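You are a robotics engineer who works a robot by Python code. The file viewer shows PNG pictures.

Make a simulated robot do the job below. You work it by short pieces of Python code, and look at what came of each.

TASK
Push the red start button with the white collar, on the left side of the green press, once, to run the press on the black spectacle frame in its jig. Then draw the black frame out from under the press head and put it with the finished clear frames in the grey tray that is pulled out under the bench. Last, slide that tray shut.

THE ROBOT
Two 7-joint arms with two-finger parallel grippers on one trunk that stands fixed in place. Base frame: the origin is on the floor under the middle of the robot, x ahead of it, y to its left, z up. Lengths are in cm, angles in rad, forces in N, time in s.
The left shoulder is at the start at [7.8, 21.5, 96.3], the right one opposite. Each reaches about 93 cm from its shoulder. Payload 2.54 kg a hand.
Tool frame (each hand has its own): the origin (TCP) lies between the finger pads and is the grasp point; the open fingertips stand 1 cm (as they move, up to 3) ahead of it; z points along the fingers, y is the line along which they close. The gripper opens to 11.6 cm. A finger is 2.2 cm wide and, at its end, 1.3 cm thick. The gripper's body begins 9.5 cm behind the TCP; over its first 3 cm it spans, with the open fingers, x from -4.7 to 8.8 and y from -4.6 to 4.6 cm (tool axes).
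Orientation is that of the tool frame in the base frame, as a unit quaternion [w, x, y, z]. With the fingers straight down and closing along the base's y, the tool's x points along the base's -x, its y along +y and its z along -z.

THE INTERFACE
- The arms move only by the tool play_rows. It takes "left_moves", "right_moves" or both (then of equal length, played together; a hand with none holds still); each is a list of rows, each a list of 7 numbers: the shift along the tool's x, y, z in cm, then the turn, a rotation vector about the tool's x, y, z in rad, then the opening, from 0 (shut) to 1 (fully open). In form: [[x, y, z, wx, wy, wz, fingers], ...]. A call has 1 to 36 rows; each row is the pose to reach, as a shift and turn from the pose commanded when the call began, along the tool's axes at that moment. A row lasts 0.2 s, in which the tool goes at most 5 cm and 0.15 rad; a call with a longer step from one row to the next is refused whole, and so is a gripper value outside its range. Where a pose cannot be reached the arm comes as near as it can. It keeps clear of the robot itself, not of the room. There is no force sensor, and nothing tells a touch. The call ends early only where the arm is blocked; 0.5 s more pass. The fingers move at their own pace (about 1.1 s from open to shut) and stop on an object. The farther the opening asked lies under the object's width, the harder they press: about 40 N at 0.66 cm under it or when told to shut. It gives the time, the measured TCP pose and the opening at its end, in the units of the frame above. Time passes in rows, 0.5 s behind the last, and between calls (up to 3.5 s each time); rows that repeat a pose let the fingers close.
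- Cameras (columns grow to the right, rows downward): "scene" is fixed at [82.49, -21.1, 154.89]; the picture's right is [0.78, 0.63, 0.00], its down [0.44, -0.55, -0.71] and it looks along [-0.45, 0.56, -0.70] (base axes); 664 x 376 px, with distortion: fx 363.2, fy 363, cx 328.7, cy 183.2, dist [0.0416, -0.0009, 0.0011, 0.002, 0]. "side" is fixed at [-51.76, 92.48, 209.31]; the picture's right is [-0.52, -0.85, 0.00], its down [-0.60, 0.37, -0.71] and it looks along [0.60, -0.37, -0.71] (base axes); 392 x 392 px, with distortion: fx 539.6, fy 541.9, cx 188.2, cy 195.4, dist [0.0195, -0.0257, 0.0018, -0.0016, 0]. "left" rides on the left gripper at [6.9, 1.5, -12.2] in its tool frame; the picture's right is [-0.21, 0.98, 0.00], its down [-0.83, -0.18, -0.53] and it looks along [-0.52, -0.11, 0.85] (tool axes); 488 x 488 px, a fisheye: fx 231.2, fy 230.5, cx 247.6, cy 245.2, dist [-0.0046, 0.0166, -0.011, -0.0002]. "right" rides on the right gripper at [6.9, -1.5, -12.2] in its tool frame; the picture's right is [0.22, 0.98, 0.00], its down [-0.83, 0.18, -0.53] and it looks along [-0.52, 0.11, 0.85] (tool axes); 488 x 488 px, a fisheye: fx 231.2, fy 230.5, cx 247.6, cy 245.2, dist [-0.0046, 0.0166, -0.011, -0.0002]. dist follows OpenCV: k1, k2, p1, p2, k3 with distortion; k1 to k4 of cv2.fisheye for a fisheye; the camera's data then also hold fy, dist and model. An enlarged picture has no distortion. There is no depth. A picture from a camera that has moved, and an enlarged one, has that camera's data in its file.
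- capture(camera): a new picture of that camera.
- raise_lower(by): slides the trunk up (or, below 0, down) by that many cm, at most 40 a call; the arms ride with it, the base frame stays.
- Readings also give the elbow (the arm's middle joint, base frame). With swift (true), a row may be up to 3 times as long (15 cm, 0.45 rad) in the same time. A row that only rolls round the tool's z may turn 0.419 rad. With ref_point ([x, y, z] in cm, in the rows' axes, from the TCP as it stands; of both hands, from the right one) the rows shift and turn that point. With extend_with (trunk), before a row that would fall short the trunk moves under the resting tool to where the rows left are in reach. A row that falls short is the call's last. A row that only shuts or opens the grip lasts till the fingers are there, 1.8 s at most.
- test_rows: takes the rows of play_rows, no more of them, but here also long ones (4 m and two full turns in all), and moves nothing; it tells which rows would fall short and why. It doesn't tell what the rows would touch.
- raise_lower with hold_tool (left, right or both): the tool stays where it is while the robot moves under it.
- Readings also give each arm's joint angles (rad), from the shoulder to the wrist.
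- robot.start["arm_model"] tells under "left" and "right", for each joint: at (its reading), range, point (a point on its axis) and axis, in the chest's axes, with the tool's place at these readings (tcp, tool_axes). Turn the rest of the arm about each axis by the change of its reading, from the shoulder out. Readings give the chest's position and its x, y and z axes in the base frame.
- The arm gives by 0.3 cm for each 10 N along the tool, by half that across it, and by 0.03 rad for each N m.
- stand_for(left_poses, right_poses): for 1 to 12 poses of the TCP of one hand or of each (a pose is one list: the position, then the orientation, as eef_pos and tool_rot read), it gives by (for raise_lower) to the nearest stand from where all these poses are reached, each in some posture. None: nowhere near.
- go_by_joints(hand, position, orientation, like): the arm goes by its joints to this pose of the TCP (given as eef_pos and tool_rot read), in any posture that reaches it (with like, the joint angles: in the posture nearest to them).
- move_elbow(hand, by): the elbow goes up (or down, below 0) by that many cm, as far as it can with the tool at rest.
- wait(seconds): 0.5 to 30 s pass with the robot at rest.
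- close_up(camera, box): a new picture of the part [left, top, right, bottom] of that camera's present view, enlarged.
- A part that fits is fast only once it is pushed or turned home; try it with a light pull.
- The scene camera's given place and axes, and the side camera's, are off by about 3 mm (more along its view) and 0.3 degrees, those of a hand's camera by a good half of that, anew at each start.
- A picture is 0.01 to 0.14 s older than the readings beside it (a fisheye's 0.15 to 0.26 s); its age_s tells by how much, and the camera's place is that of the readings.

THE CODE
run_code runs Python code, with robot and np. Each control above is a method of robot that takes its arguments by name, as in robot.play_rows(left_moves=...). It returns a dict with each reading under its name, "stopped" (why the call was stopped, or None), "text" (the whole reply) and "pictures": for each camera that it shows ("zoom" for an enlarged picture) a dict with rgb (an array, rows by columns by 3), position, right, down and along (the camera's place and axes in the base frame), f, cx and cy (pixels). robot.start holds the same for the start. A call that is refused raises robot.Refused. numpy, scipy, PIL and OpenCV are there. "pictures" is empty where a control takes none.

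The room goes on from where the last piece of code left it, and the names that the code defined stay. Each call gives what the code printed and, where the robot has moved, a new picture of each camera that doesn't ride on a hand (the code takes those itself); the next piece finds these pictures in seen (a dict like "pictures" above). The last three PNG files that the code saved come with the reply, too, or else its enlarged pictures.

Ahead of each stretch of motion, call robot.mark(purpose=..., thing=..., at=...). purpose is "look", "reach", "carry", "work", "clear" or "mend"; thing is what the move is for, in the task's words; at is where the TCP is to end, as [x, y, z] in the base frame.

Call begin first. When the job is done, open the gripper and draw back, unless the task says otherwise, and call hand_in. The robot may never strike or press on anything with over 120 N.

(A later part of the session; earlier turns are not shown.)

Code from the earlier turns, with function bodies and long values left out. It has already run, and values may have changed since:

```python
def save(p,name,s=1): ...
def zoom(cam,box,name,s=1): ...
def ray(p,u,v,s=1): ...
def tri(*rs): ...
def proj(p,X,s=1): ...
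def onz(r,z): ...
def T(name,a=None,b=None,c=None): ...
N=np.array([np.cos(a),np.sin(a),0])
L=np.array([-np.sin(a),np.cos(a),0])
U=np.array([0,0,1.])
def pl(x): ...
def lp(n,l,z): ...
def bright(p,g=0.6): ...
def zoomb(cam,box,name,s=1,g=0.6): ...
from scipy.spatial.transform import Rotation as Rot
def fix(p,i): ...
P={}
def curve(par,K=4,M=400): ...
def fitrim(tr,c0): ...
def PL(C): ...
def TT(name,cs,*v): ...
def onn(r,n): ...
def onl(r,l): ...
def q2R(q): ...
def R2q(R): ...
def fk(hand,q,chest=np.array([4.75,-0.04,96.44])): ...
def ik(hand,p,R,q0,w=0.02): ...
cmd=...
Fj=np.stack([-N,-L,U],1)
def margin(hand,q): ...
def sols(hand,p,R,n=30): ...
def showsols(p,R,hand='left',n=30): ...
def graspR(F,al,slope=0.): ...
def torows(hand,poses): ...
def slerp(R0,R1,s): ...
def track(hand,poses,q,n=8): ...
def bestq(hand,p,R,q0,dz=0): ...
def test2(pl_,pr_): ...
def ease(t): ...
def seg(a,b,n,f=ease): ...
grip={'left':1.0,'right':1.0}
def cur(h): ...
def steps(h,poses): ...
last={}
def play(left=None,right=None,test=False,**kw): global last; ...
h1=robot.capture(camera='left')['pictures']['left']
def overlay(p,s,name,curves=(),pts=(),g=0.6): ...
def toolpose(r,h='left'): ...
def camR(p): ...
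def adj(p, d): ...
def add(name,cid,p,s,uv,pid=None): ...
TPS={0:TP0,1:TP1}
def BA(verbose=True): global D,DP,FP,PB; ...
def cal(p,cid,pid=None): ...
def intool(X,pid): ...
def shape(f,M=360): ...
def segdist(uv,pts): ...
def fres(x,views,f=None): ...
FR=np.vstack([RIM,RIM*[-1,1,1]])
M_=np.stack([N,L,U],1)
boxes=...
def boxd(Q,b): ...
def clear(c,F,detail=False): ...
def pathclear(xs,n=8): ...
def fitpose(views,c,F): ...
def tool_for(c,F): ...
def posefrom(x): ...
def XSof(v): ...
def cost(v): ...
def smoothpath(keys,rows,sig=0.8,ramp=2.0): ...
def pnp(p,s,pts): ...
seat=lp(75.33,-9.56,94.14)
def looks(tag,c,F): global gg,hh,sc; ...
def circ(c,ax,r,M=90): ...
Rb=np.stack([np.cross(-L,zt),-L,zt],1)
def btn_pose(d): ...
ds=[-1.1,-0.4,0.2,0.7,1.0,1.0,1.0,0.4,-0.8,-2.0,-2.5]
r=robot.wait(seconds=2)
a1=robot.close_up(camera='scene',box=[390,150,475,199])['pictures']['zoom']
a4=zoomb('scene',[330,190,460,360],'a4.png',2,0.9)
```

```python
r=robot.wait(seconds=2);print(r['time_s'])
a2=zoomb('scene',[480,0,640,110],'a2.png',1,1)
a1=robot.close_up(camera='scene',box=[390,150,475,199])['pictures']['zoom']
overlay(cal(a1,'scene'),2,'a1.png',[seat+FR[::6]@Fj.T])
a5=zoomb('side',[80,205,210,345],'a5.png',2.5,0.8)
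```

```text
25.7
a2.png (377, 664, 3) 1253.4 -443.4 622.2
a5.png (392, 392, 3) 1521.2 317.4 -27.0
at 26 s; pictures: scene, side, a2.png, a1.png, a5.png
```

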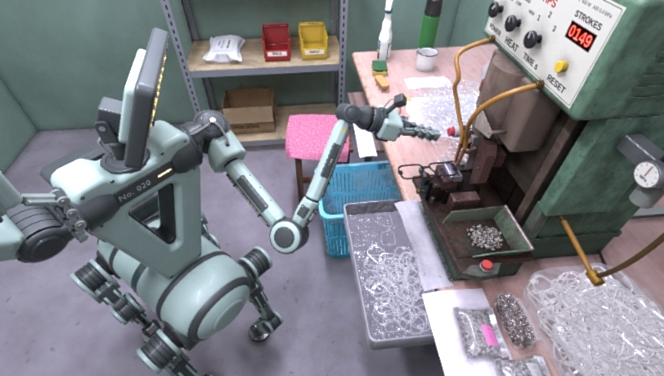

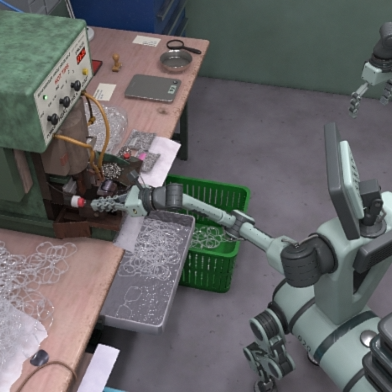

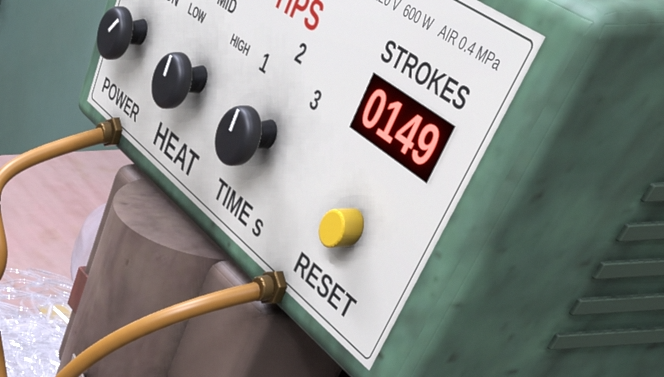

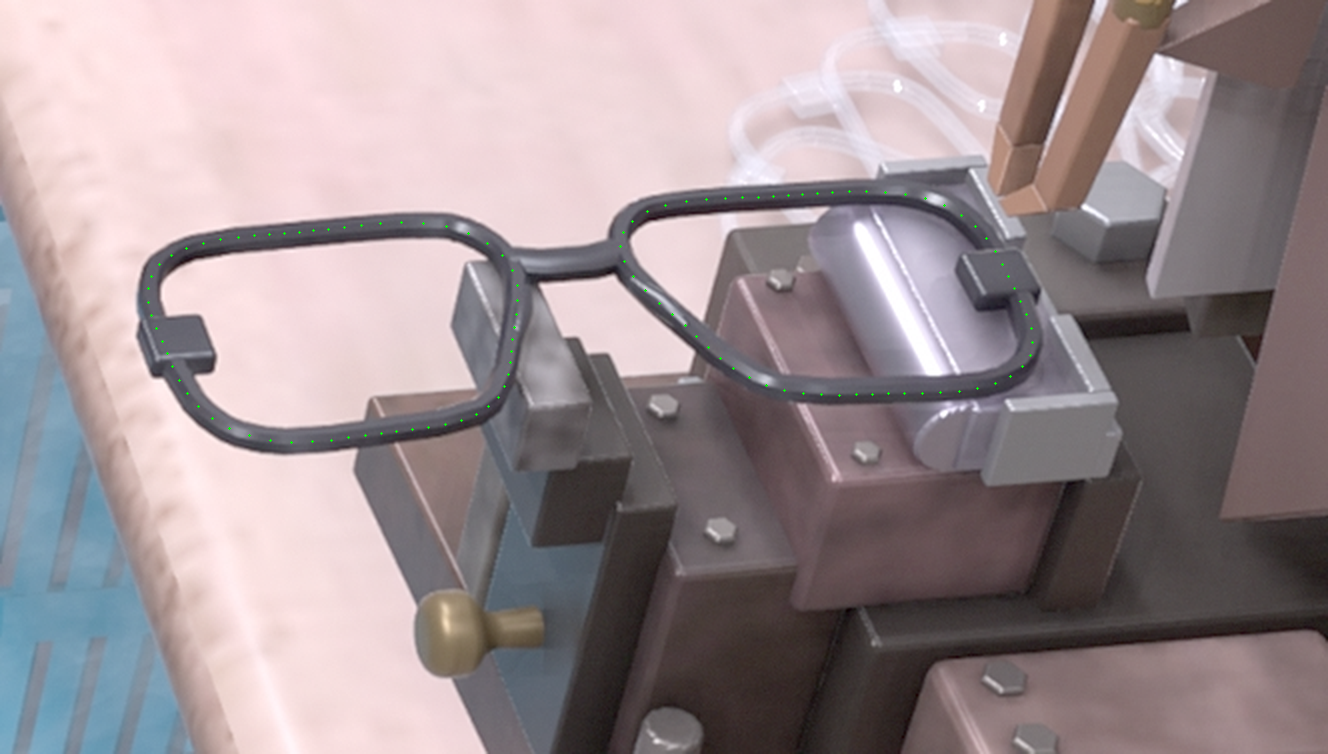

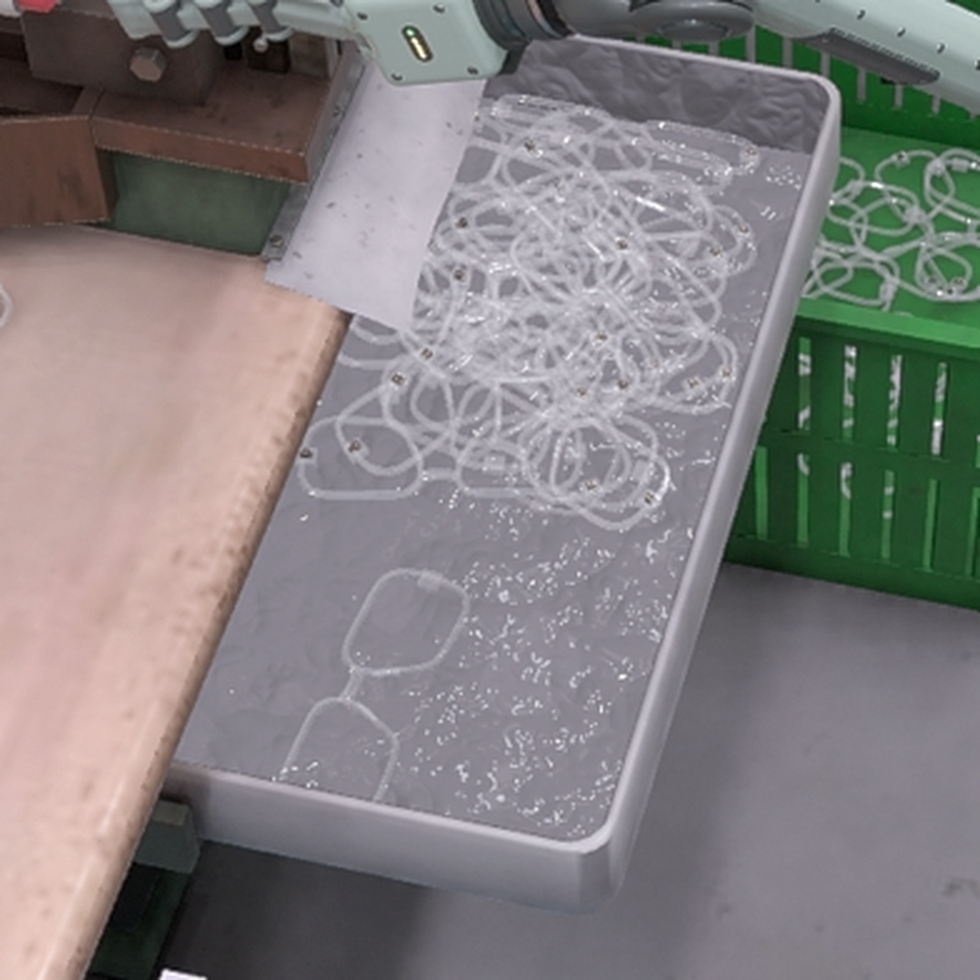

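```python
ct=[(cal(a4,'scene'),2),(cal(a5,'side'),2.5)]
TT('clear bridge',ct,(643,171),(352,686))
TT('clear pad',ct,(637,243),(431,580))
TT('tray LF rim',ct,(443,68),(602,843))
TT('tray RF rim',ct,(557,665),(832,86))
TT('hinge a',ct,(560,260),(649,498))
TT('hinge b',ct,(703,258),(355,446))
TT('hinge c',ct,(759,403),(459,273))
zr=P['tray LF rim'][2]
for nm,c,uv in(('front rim',0,(470,270)),('front rim',0,(520,520)),('left rim',0,(690,43)),('right rim',0,(825,642)),('front rim',1,(700,540)),('left rim',1,(172,764)),('right rim',1,(580,37))):
    print(nm,pl(onz(ray(ct[c][0],*uv,ct[c][1]),zr)))
print('floor line left',pl(onl(ray(ct[0][0],560,104,2),13.0)),pl(onl(ray(ct[0][0],455,113,2),13.0)))
print('floor line right',pl(onl(ray(ct[1][0],805,155,2.5),-35)))
print('left wall bottom',pl(onl(ray(ct[1][0],400,878,2.5),13.6)),pl(onl(ray(ct[1][0],590,912,2.5),13.3)))
print('runner',pl(onl(ray(ct[1][0],183,803,2.5),14.5)),pl(onl(ray(ct[1][0],195,868,2.5),15.5)))
print('bench edge',pl(onz(ray(ct[1][0],255,560,2.5),74.5)),pl(onz(ray(ct[1][0],85,950,2.5),74.5)))
TT('bench/paper',ct,(700,50),(348,314))
h10=robot.capture(camera='left')['pictures']['left'];save(bright(h10,0.7),'h10.png',2)
h11=robot.capture(camera='right')['pictures']['right'];save(bright(h11,0.7),'h11.png',2)
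hz=cal(h1,'left',1);save(bright(h1,0.5)[100:400,0:200],'h1c.png',3.2)
```

```text
clear bridge [74.1   4.57 53.72] [0.09 0.09]
clear pad [72.11 -2.2  53.74] [0. 0.]
tray LF rim [59.13 12.95 58.49] [0.11 0.11]
tray RF rim [ 59.15 -34.88  58.43] [0.13 0.13]
hinge a [63.42 -6.48 58.31] [1.48 1.48]
hinge b [76.36 -6.46 57.39] [0.78 0.78]
hinge c [ 75.81 -18.69  57.35] [0.4 0.4]
front rim [58.33 -6.53 58.49]
front rim [ 58.48 -25.68  58.49]
left rim [79.62 13.46 58.49]
right rim [ 75.21 -35.37  58.49]
front rim [58.83 -4.27 58.49]
left rim [79.38 13.49 58.49]
right rim [ 73.47 -35.24  58.49]
floor line left [69.27 13.   52.8 ] [60.45 13.   52.79]
floor line right [ 60.79 -35.    52.34]
left wall bottom [68.81 13.6  52.82] [59.71 13.3  52.84]
runner [78.66 14.5  57.03] [78.17 15.5  53.2 ]
bench edge [74.06 12.33 74.5 ] [74.48 31.67 74.5 ]
bench/paper [74.26 -1.58 74.45] [0.14 0.14]
at 26 s; pictures: h10.png, h11.png, h1c.png
```

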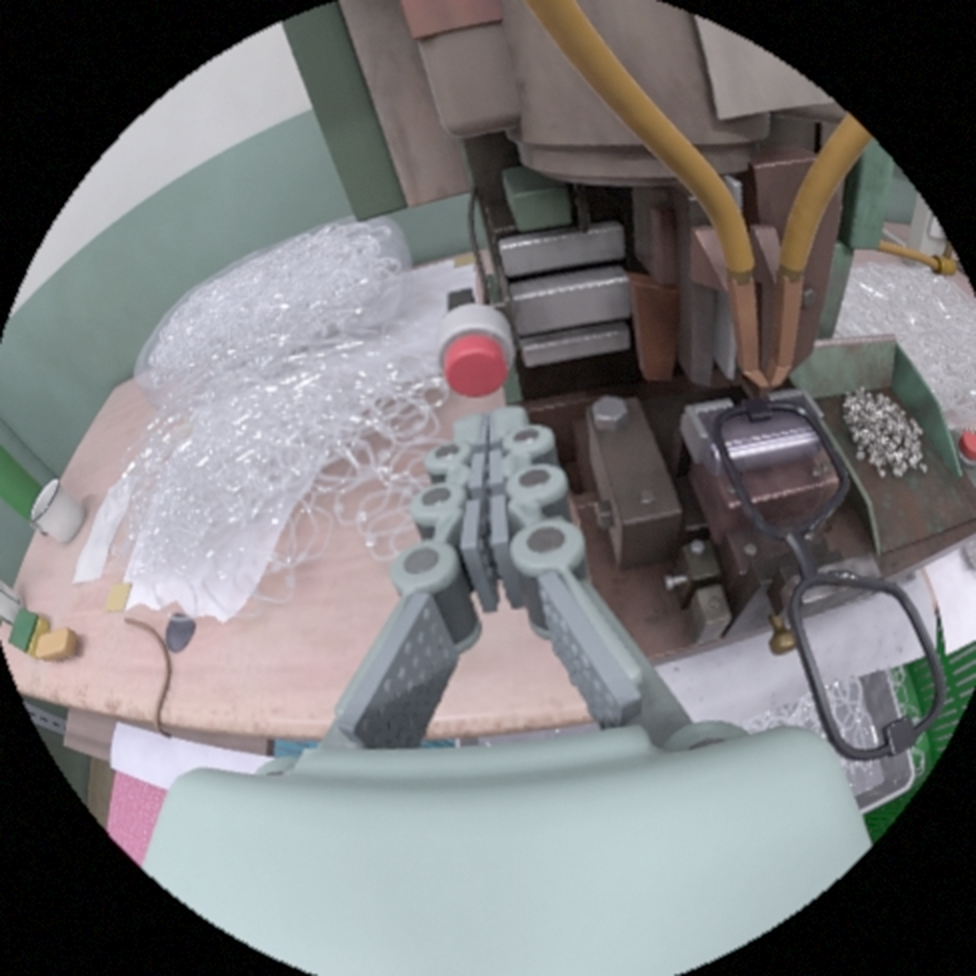

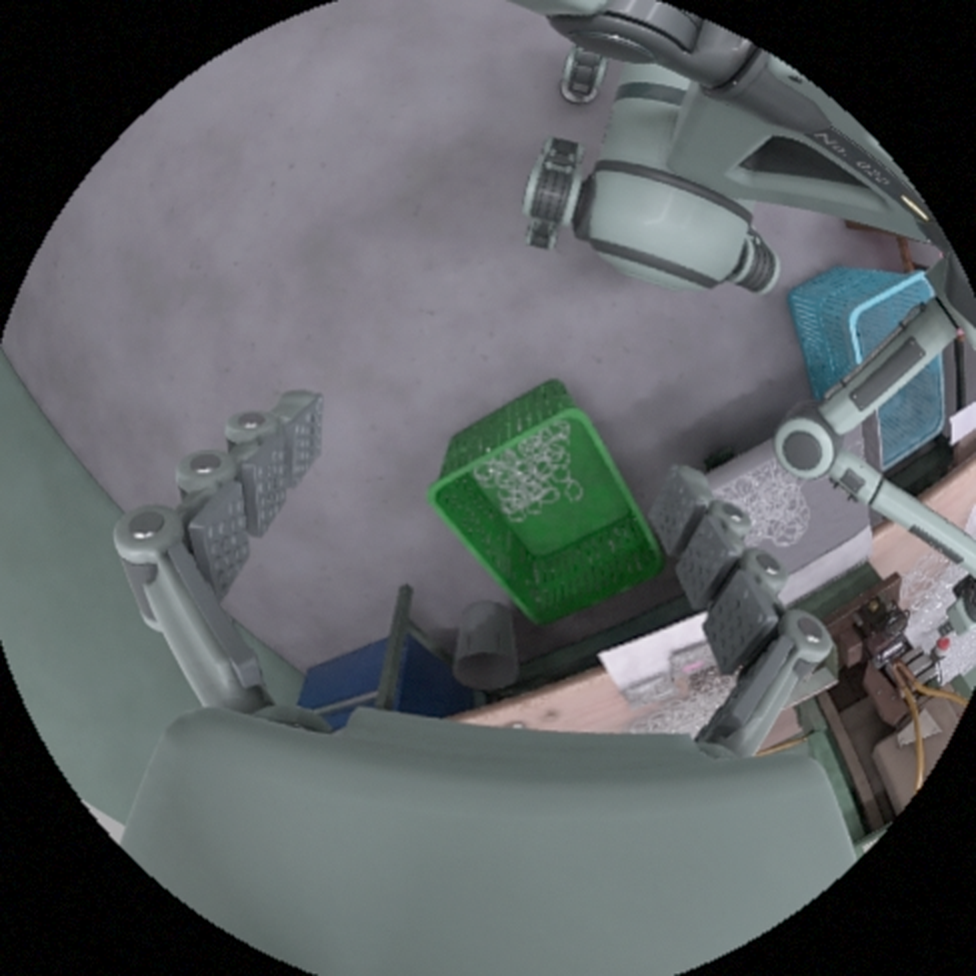

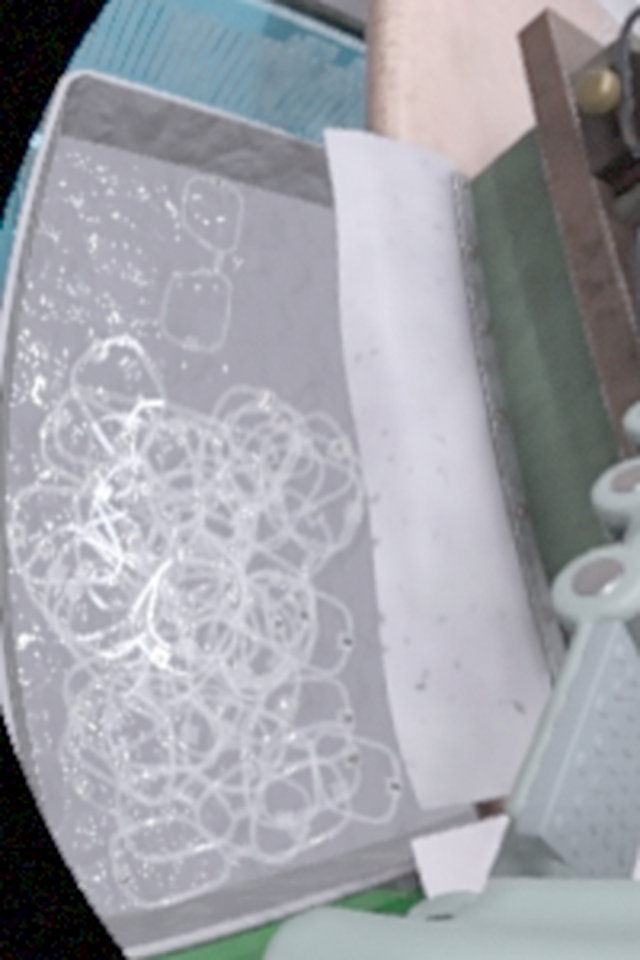

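```python
for nm,pts in(('heap edge',[(545,270),(580,246),(620,275),(670,265),(703,255),(740,272)]),('loose',[(587,125),(603,215),(612,240),(652,130)])):
    print(nm,[pl(onz(ray(ct[0][0],*uv,2),54.0)).round(1).tolist() for uv in pts])
print('heap edge',[pl(onz(ray(ct[1][0],*uv,2.5),54.0)).round(1).tolist() for uv in [(615,527),(660,500),(560,505),(480,495),(400,495)]])
def Rz(a): return Rot.from_rotvec([0,0,a]).as_matrix()
al2=np.radians(35)
Rg2=graspR(Fj,al2,0.034)
gp=seat+Fj@[4.2,0.085,0]
pg2=gp-1.98*Rg2[:,2]
pre2=pg2-3.2*Rg2[:,2]+0.8*N+0.6*U
OP=7.4/11.6
keys=[cur('left'),(lp(73.5,-1.5,99.5),slerp(Rb,Rg2,0.35),0.3),(pre2+1.5*L+0.6*U,slerp(Rb,Rg2,0.92),OP),(pre2,Rg2,OP)]
reach=smoothpath(keys,[4,5,1],sig=0.7)
print([pl(p).round(1).tolist() for p,_,_ in reach])
cT=Rg2.T@(seat-pg2);FT=Rg2.T@Fj
def pitch(F,a): return F@Rot.from_rotvec([0,a,0]).as_matrix()   # a>0 raises the far end
Ft=pitch(Rz(np.radians(-85))@Fj,np.radians(-3))
ctray=lp(65.2,3.0,54.3)
kf=[(seat,Fj,0.),(seat+0.5*U-0.4*N,Fj,0.),(seat+0.8*U-3*N,pitch(Fj,0.05),0.),(lp(67.5,-7.5,95.5),pitch(Rz(-0.35)@Fj,0.15),0.),(lp(64.5,-3,90),pitch(Rz(-0.9)@Fj,0.12),0.),(lp(64.8,2.5,66),Ft,0.),(ctray+3*U,Ft,0.)]
carry=[(*tool_for(c,F),0.43) for c,F,_ in kf]
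q=track('left',[cur('left')]+keys[1:]+carry,np.array(last['left_joint angles']),4)
r=robot.test_rows(left_moves=torows('left',reach+carry+[(*tool_for(ctray,Ft),0.43)]));print(r['text'])
```

```text
heap edge [[64.6, -4.0, 54.0], [67.7, -2.2, 54.0], [70.1, -5.1, 54.0], [74.0, -4.6, 54.0], [76.7, -4.0, 54.0], [79.1, -5.8, 54.0]]
loose [[70.7, 9.5, 54.0], [70.0, 0.5, 54.0], [70.2, -1.9, 54.0], [75.8, 8.4, 54.0]]
heap edge [[64.0, -7.2, 54.0], [62.3, -9.3, 54.0], [67.1, -7.9, 54.0], [71.2, -7.5, 54.0], [75.1, -6.6, 54.0]]
[[78.5, 1.4, 97.4], [77.5, 0.8, 97.8], [76.2, 0.1, 98.4], [74.8, -0.7, 98.9], [73.6, -1.7, 99.3], [72.6, -2.9, 99.5], [71.7, -4.2, 99.5], [70.8, -5.6, 99.5], [69.9, -6.9, 99.6], [69.2, -8.3, 99.4], [69.0, -9.4, 99.1], [69.0, -9.7, 99.0]]
   [ 1.19 -0.2   0.64  2.09  2.27  1.68 -0.52] err 0.0 elbow [40.47 15.79 85.19] margin 0.2
   [ 1.34 -0.26  0.56  1.87  1.97  1.96 -0.4 ] err 0.0 elbow [41.27 13.33 90.16] margin 0.05
   [ 1.34 -0.28  0.57  1.81  1.96  1.98 -0.35] err 0.0 elbow [41.24 12.98 90.47] margin 0.03
   [ 1.28 -0.28  0.6   1.84  2.    1.92 -0.34] err 0.0 elbow [40.7  12.73 88.25] margin 0.08
   [ 1.29 -0.29  0.59  1.84  1.99  1.94 -0.34] err 0.0 elbow [40.74 12.64 88.53] margin 0.07
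   [ 1.24 -0.34  0.54  1.96  1.97  1.93 -0.37] err 0.0 elbow [39.78 10.7  87.11] margin 0.06
   [ 1.32 -0.4   0.68  2.27  2.06  2.01 -0.93] err 0.03 elbow [39.81  8.94 89.75] margin 0.0
   [ 1.81 -0.25  1.32  2.27  1.86  2.01 -1.97] err 0.36 elbow [ 41.04  14.65 105.07] margin 0.0
   [ 1.44  0.1   1.73  1.87  2.01  1.96 -2.61] err 0.0 elbow [42.06 26.84 91.62] margin 0.05
   [ 1.32  0.13  1.89  1.76  2.15  1.83 -2.63] err 0.0 elbow [40.98 27.97 87.38] margin 0.18
every row is in reach
at 26 s; pictures: scene, side
```

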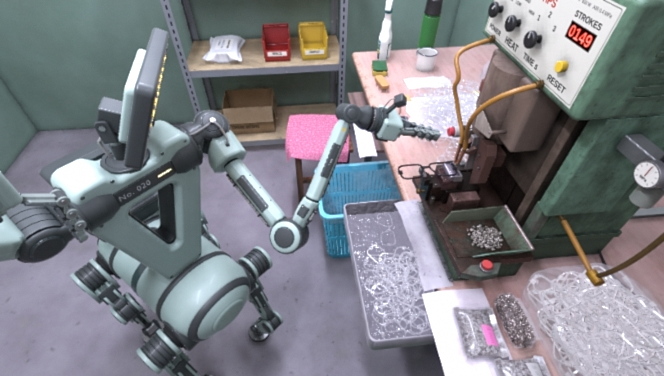

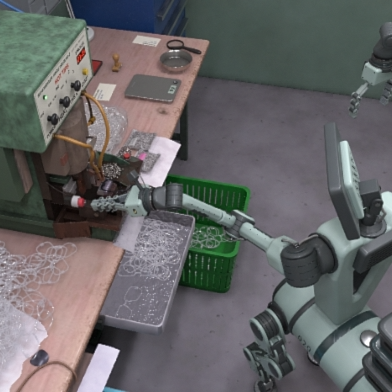

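```python
robot.mark(purpose='reach',thing='black spectacle frame in the jig',at=[float(v) for v in pg2])
r=play(reach)
pc,Rc=cmd['left']
hh=zoomb('left',[130,90,360,320],'h12.png',2)
gg=robot.close_up(camera='side',box=[112,160,172,220])['pictures']['zoom']
mk=[pc+Rc@[x,y,2.3] for x in(-1.1,1.1) for y in(-3.7,3.7)]
overlay(cal(gg,'side'),2.5,'g12.png',[seat+FR[::6]@Fj.T],mk)
sc=robot.close_up(camera='scene',box=[370,138,465,192])['pictures']['zoom']
overlay(cal(sc,'scene'),2,'s12.png',[seat+FR[::6]@Fj.T],mk)
```

```text
left max step [1.66 0.07] rows 12
left at [68.94 -9.78 98.97] err [-0.02 -0.03 -0.01] rot err 0.0035 width 7.64 q [1.339, -0.278, 0.565, 1.819, 1.953, 1.976, -0.351] elbow [41.37, 13.1, 90.48]
stopped None t 28.8 chest [4.87, 0.01, 96.68]
h12.png (488, 488, 3) 370.8 250.8 341.1
at 29 s; pictures: scene, side, h12.png, g12.png, s12.png
```

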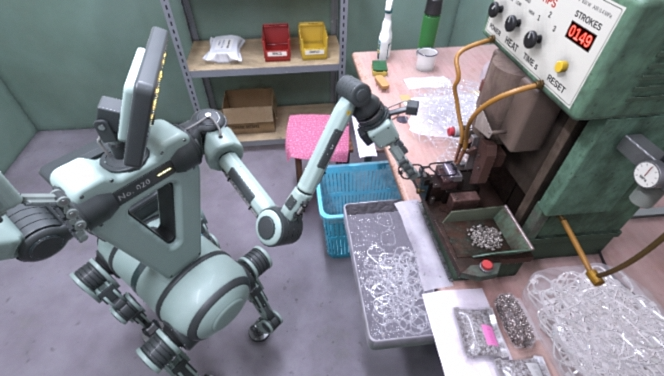

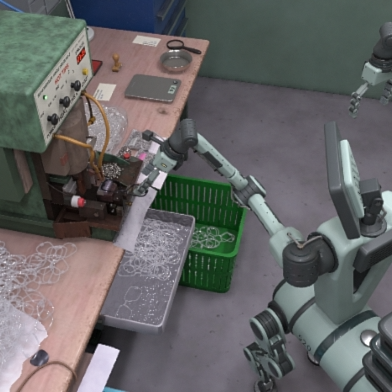

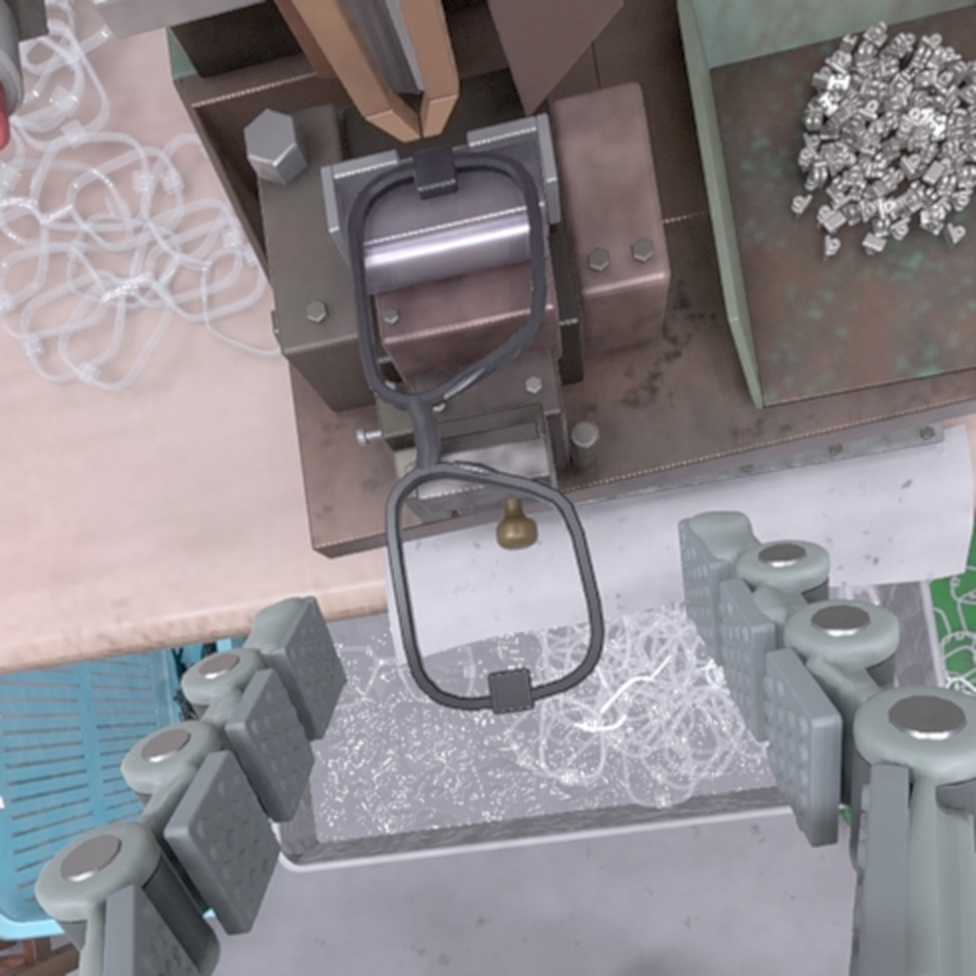

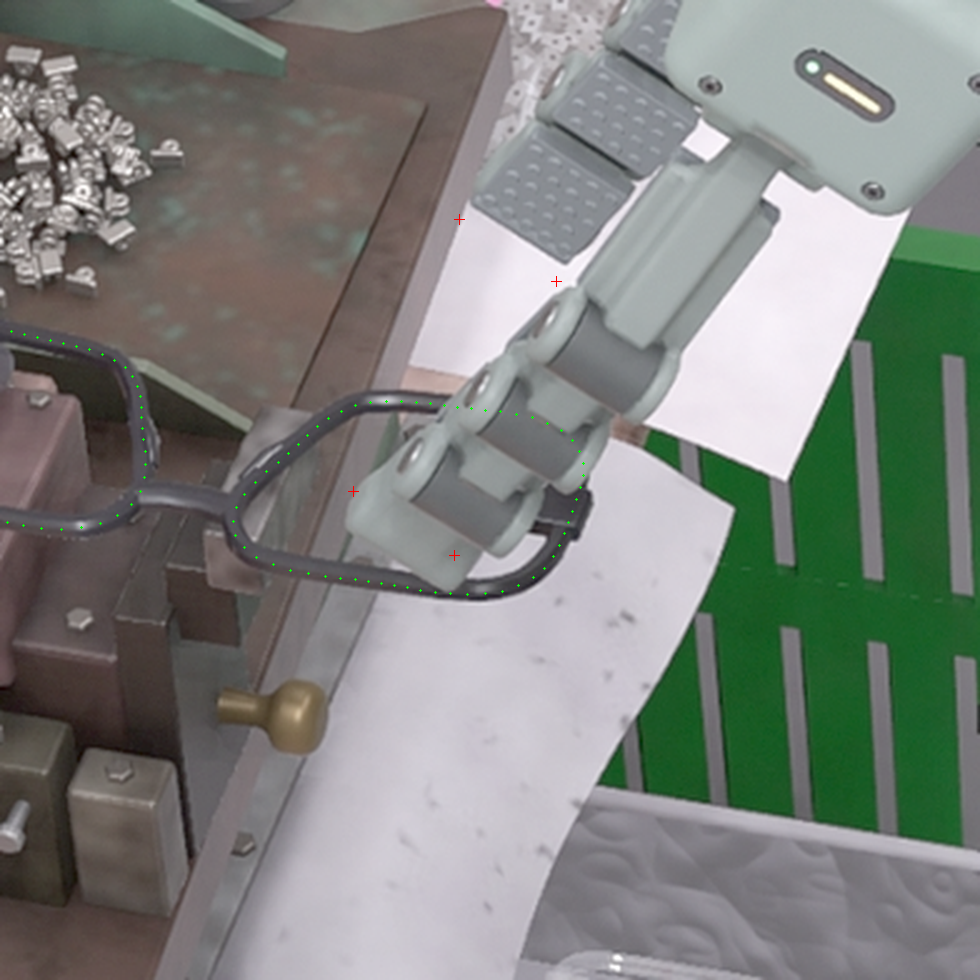

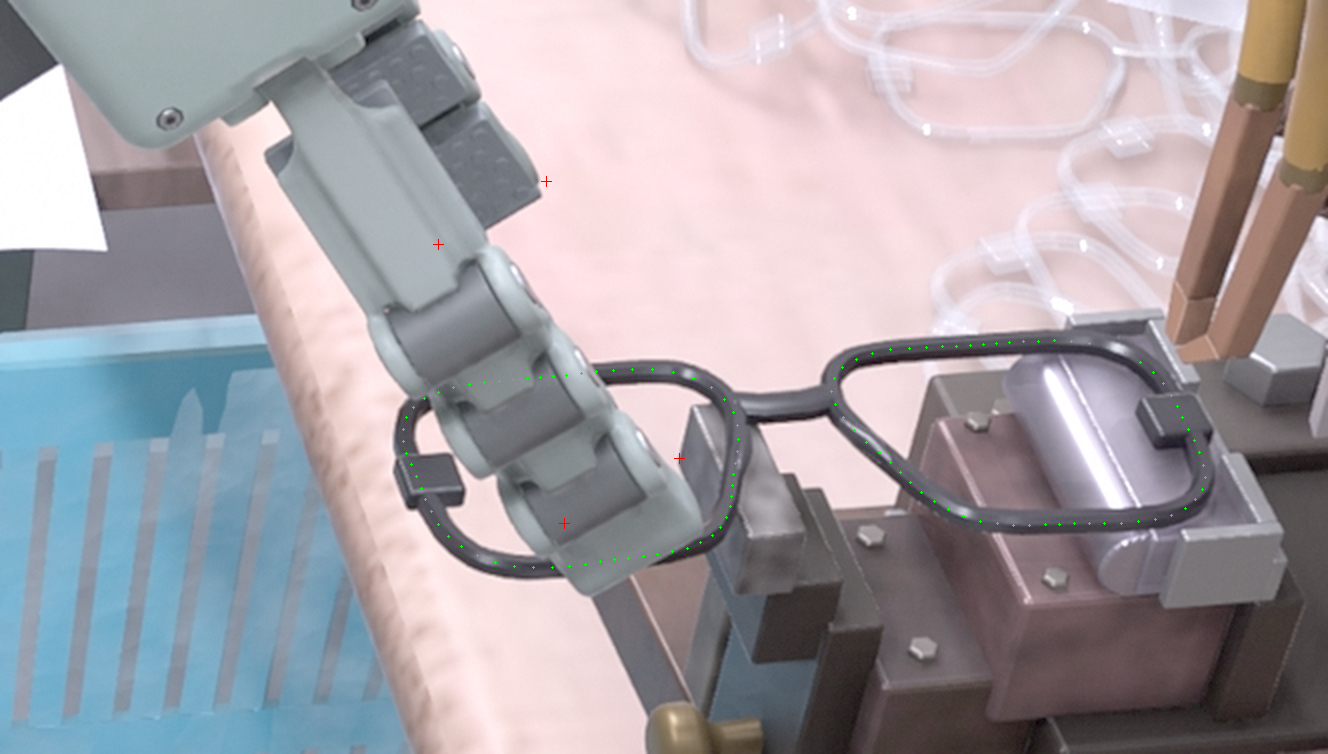

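```python
TPS[7]=toolpose(last);DP[7]=np.zeros(6)
hc12=pnp(cal(hh,'left',7),2,{'fence L back top outer':(322,166),'fence R back top outer':(548,115),'b2':(391,316),'b4':(533,384),'pink bolt':(642,250),'capRF':(549,478),'knob':(517,529),'strip end bolt':(928,434),'redblock LF':(388,344)})
gs,ss=cal(gg,'side'),cal(sc,'scene')
out=[]
for nm,rs in (('R tip +x',[ray(hc12,682,520,2),ray(gs,471,203,2.5)]),('R tip -x',[ray(hc12,685,612,2),ray(gs,567,265,2.5)]),('L tip +x',[ray(hc12,312,597,2),ray(ss,541,195,2)])):
    x,e=tri(*rs);print(nm,pl(x),'in commanded tool',Rc.T@(x-pc),e)
```

```text
pnp [ 0.31 -0.24 -0.01] [-0.51  0.75 -0.24] px [ 1.  2.  0.  0. -0. -1.  0.  0.  0.  1.  2. -3. -2.  3.  0. -1. -4. -3.]
R tip +x [ 71.32 -14.05  97.54] in commanded tool [0.98 4.38 2.45] [0.02 0.02]
R tip -x [ 69.54 -14.02  96.36] in commanded tool [-1.15  4.29  2.4 ] [0.05 0.05]
L tip +x [70.98 -6.09 97.51] in commanded tool [ 0.91 -3.59  2.44] [0.01 0.01]
at 29 s; pictures: none, as the robot has not moved
```

```python
pg2=gp-Rg2@[-0.1,0.37,2.13]
dn=seg(cur('left'),(pg2,Rg2,6.7/11.6),6)
r=play(dn+[(pg2,Rg2,4.9/11.6)])
hh=zoomb('left',[130,70,360,300],'h13.png',2)
gg=robot.close_up(camera='side',box=[94,160,160,226])['pictures']['zoom']
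overlay(cal(gg,'side'),2.5,'g13.png',[seat+FR[::6]@Fj.T])
sc=robot.close_up(camera='scene',box=[385,148,475,200])['pictures']['zoom']
overlay(cal(sc,'scene'),2,'s13.png',[seat+FR[::6]@Fj.T])
```

```text
left max step [0.81 0.  ] rows 7
left at [70.02 -9.36 95.85] err [ 0.04 -0.05 -0.09] rot err 0.003 width 5.21 q [1.278, -0.284, 0.604, 1.847, 1.997, 1.927, -0.347] elbow [40.86, 12.77, 88.22]
stopped None t 30.9 chest [4.87, 0.01, 96.68]
h13.png (488, 488, 3) 348.3 250.8 385.0
at 31 s; pictures: scene, side, h13.png, g13.png, s13.png
```

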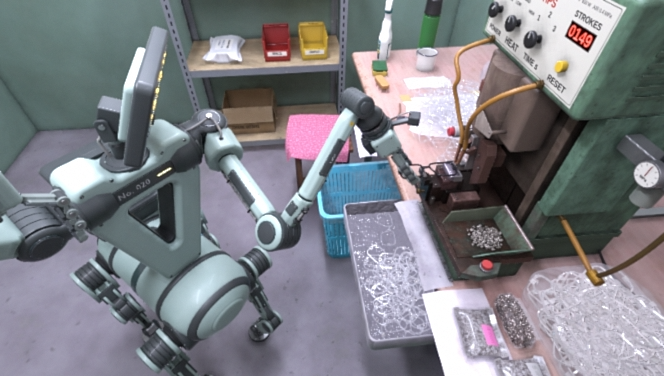

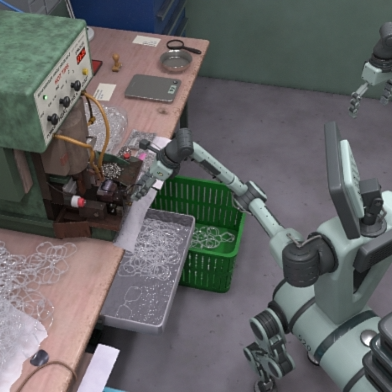

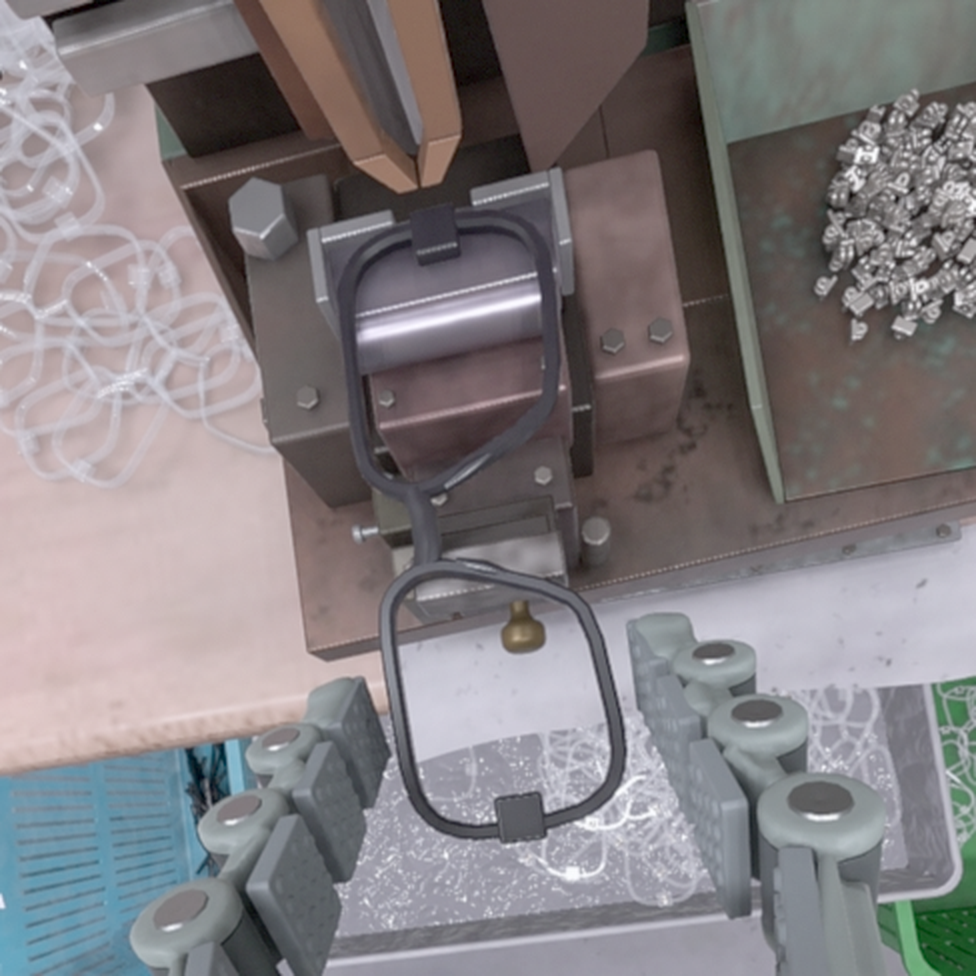

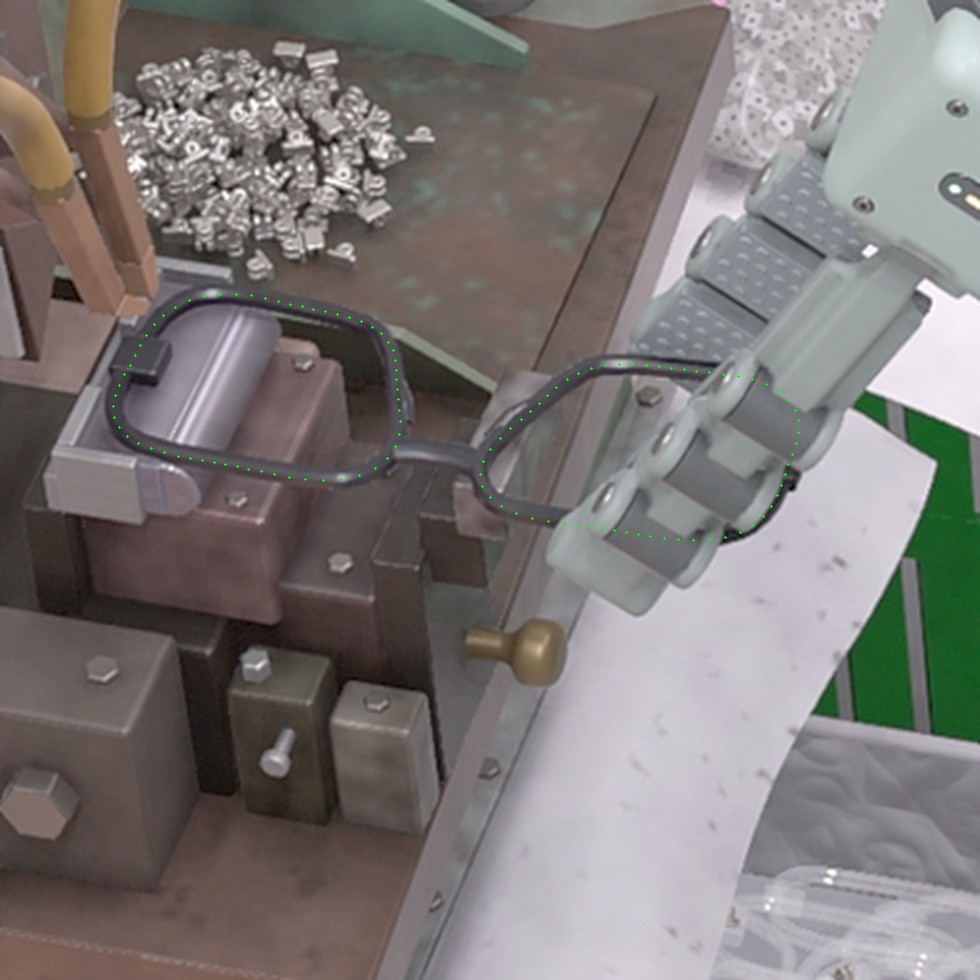

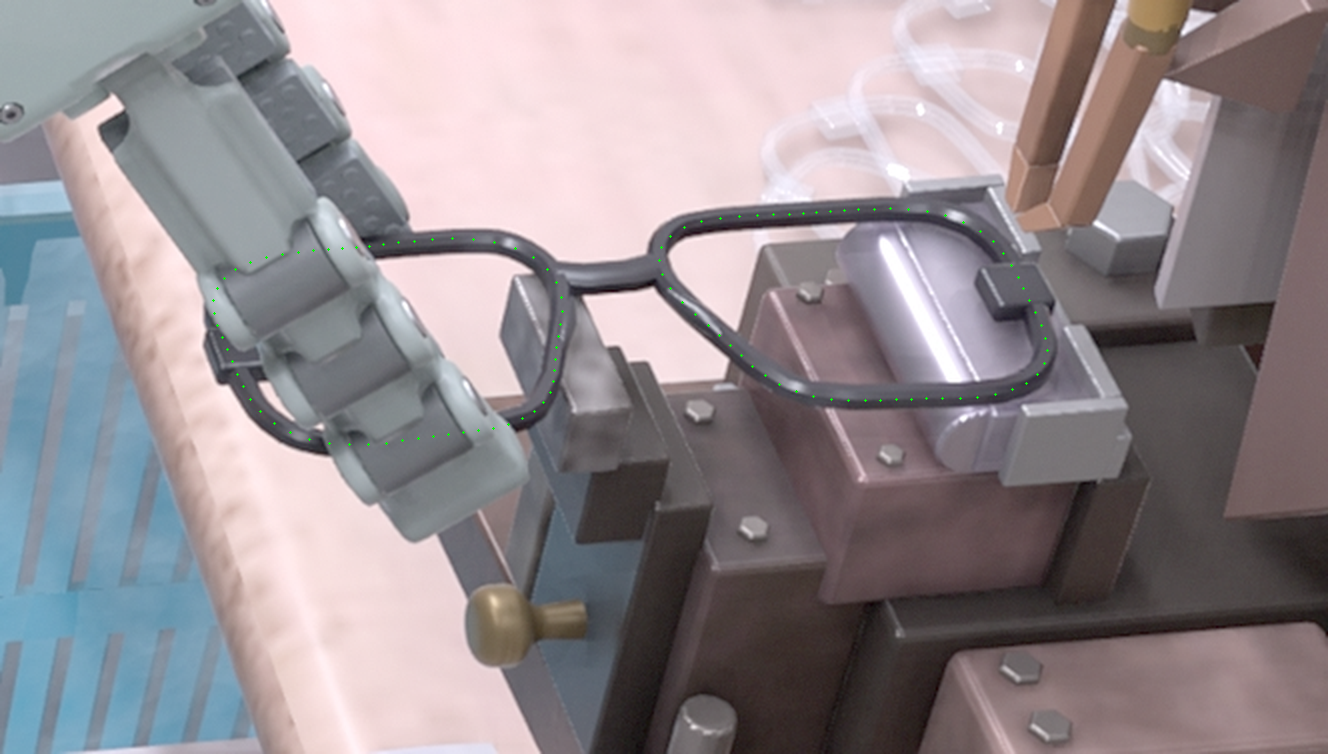

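```python
r=robot.wait(seconds=0.5);print(r['time_s'],r['left_gripper_width'])
hh=zoomb('left',[190,180,330,290],'h13.png',2)
sc=robot.close_up(camera='scene',box=[385,148,475,200])['pictures']['zoom']
overlay(cal(sc,'scene'),2,'s13.png',[seat+FR[::6]@Fj.T])
```

```text
31.4 5.21
h13.png (488, 488, 3) 756.5 197.9 280.9
at 31 s; pictures: scene, side, h13.png, s13.png
```

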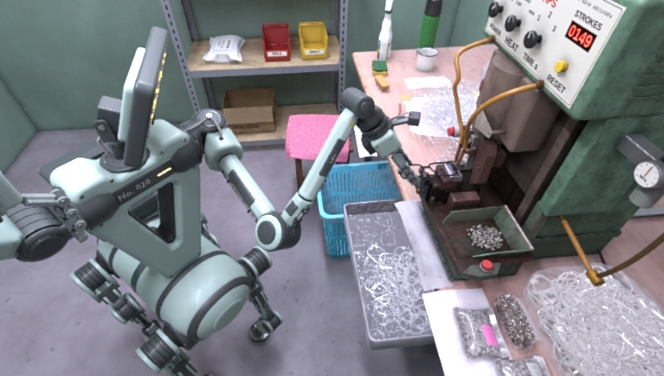

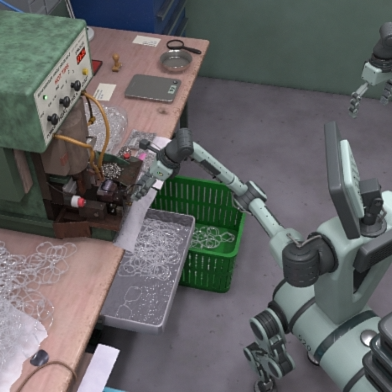

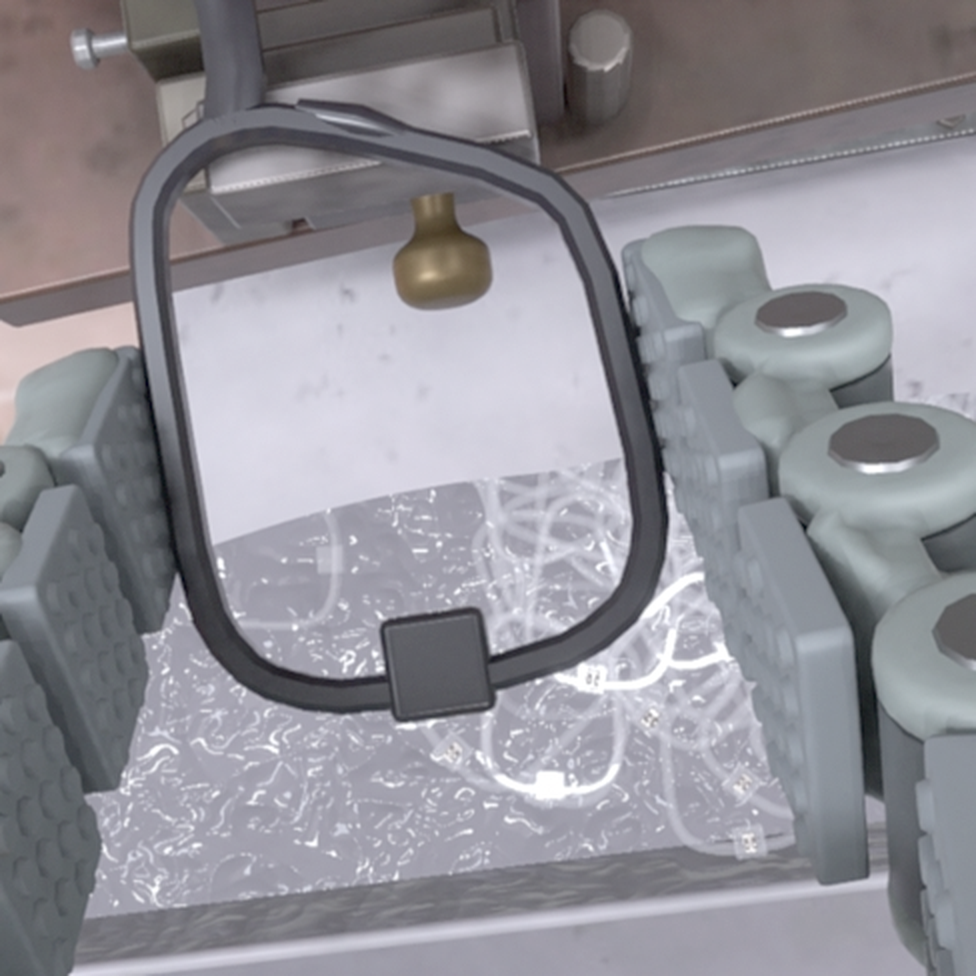

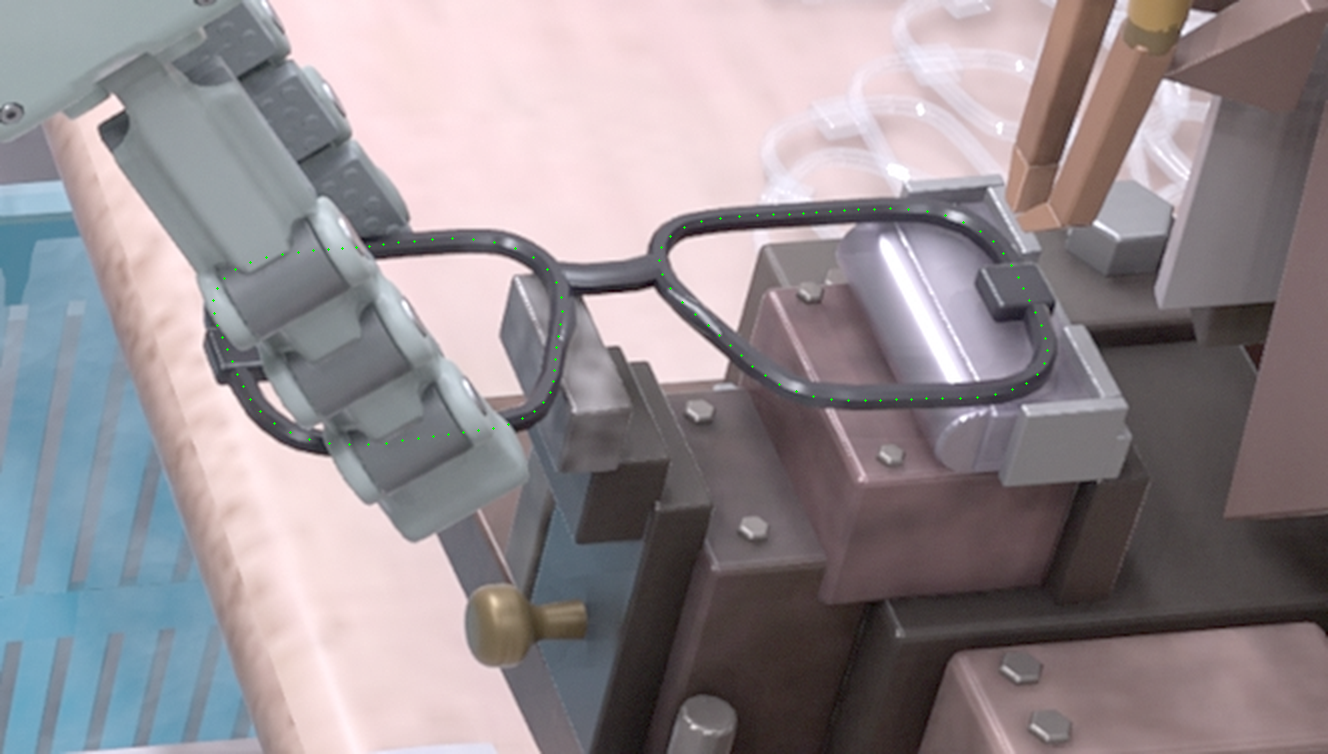

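```python
pc,Rc=cmd['left'];G=grip['left']
cT=Rc.T@(seat-pc);FT=Rc.T@Fj
boxes.update({'bench':([74.0,-90,70.5],[130,90,75.2]),'paper':([71.2,-30,73],[78,-1.3,75.3]),'paper2':([69.5,-60,73.5],[90,-31,75.5]),
'twF':([58.2,-35.4,52.7],[59.3,13.6,58.6]),'twL':([58.2,12.7,52.7],[95,13.6,58.6]),'tfloor':([58.2,-35.4,52.6],[95,13.6,53.35])})
handpts=np.array([[x,y,z] for x in(-1.15,1.15) for y in(-4.3,-2.6,2.6,4.3) for z in(2.6,1.3)]+[[x,y,z] for x in(-1.2,1.2) for y in(-5.1,5.1) for z in(0,-1.2,-2.5,-3.7,-5,-7)]+[[x,y,z] for x in(-4.7,0,4.7) for y in(-4.7,0,4.7) for z in(-9.5,-12.5,-16,-20,-24,-28)]+[[x,y,z] for x in(5,9) for y in(-0.5,3.5) for z in(-10.5,-14.5)])
def handclear(p,R,pts=handpts,skip=()):
    Q=(p+pts@R.T)@M_;d={k:boxd(Q,b).min() for k,b in boxes.items() if k not in skip};k=min(d,key=d.get);return k,round(float(d[k]),1)
Ft=pitch(Rz(np.radians(-89))@Fj,np.radians(-3))
ctray=lp(65.5,3.5,54.3)
kf=[(seat,Fj,0.),(seat+0.55*U-0.5*N,Fj,0.),(seat+0.8*U-3.2*N,pitch(Fj,0.04),0.),(lp(67.2,-8,95.6),pitch(Rz(-0.2)@Fj,0.17),0.),(lp(64.0,-4.5,90),pitch(Rz(-0.62)@Fj,0.2),0.),(lp(64.2,0.5,76),pitch(Rz(-1.2)@Fj,0.08),0.),(lp(65.3,3.3,63),Ft,0.),(ctray+3.5*U,Ft,0.)]
fp=smoothpath(kf,[2,2,3,4,6,5,3],sig=0.7)
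cp=[(*tool_for(c,F),G) for c,F,_ in fp]
print([round(float(clear(c,F)),1) for c,F,_ in fp])
print([handclear(p,R) for p,R,_ in cp+[(*tool_for(ctray,Ft),G)]])
play(cp+[(*tool_for(ctray,Ft),G)],test=True)
```

```text
[0.1, 0.2, 0.5, 0.7, 0.9, 1.3, 1.9, 2.1, 1.3, 1.3, 2.3, 3.4, 4.2, 4.5, 5.6, 6.2, 4.1, 2.7, 2.7, 3.5, 5.5, 7.4, 5.3, 3.6, 2.3, 1.9, 1.9]
[('cap', 1.6), ('cap', 1.9), ('cap', 2.4), ('cap', 3.5), ('cap', 4.9), ('cap', 6.5), ('cap', 8.2), ('cap', 9.5), ('cap', 10.5), ('cap', 11.4), ('cap', 12.3), ('bed', 12.2), ('bed', 11.6), ('bed', 11.1), ('paper', 10.4), ('paper', 8.9), ('bench', 7.8), ('bench', 6.6), ('bench', 5.8), ('bench', 5.2), ('bench', 4.6), ('bench', 4.2), ('bench', 3.8), ('twF', 2.7), ('twF', 2.0), ('twF', 1.6), ('twF', 1.4), ('tfloor', 0.2)]
left max step [3.5 0.1] rows 28
TEST: left hand would fall short: row 10, 11, 12, 13 (row 10: joint 2, 6 at its end (1 is at the shoulder); short by 1.7 cm and 0.087 rad; another posture of the arm reaches the last pose; with extend_with the robot looks for a place from which the rows are in reach)
at 31 s; pictures: scene, side
```

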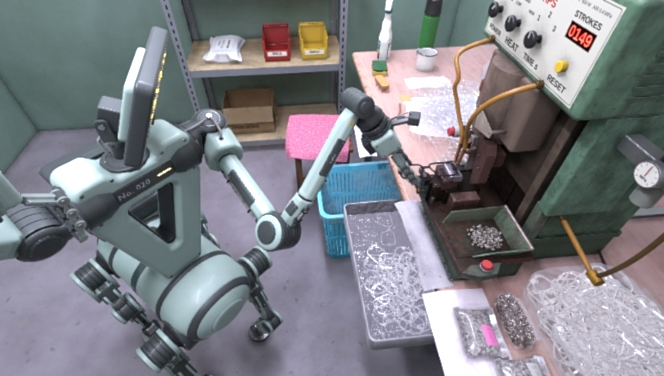

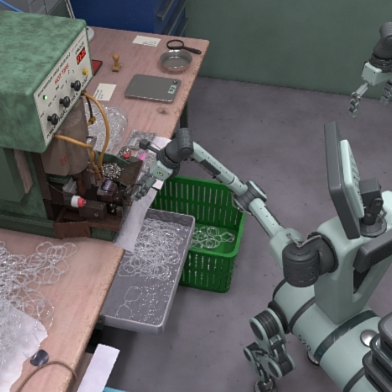

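```python
kf=[(seat,Fj,0.),(seat+0.55*U-0.5*N,Fj,0.),(seat+0.8*U-3.2*N,pitch(Fj,0.04),0.),(lp(68.6,-6.3,95.4),pitch(Rz(-0.35)@Fj,0.16),0.),(lp(66.0,-1.5,90.5),pitch(Rz(-0.9)@Fj,0.18),0.),(lp(65.0,2.0,77),pitch(Rz(-1.3)@Fj,0.08),0.),(lp(65.4,3.4,63),Ft,0.),(ctray+3.5*U,Ft,0.)]
fp=smoothpath(kf,[2,2,4,5,5,5,3],sig=0.7)
cp=[(*tool_for(c,F),G) for c,F,_ in fp]
print([round(float(clear(c,F)),1) for c,F,_ in fp])
print([handclear(p,R) for p,R,_ in cp+[(*tool_for(ctray,Ft),G)]])
play(cp+[(*tool_for(ctray,Ft),G)],test=True)
```

```text
[0.1, 0.2, 0.5, 0.7, 0.9, 1.1, 1.4, 1.8, 1.9, 1.3, 0.5, 1.0, 2.0, 3.1, 4.6, 4.8, 5.3, 5.1, 2.9, 2.4, 3.0, 5.1, 7.5, 5.3, 3.5, 2.3, 1.9, 1.9]
[('cap', 1.6), ('cap', 1.9), ('cap', 2.4), ('cap', 3.5), ('cap', 4.7), ('cap', 5.8), ('cap', 6.8), ('cap', 7.8), ('cap', 8.7), ('cap', 9.5), ('cap', 10.4), ('cap', 11.4), ('bed', 11.1), ('bed', 10.7), ('bed', 10.1), ('bed', 10.0), ('bench', 8.6), ('bench', 6.9), ('bench', 5.6), ('bench', 4.9), ('bench', 4.3), ('bench', 4.0), ('bench', 3.8), ('bench', 3.6), ('twF', 2.8), ('twF', 2.1), ('twF', 1.6), ('twF', 1.4), ('tfloor', 0.2)]
left max step [3.5  0.11] rows 29
TEST: every row is in reach
at 31 s; pictures: scene, side
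```

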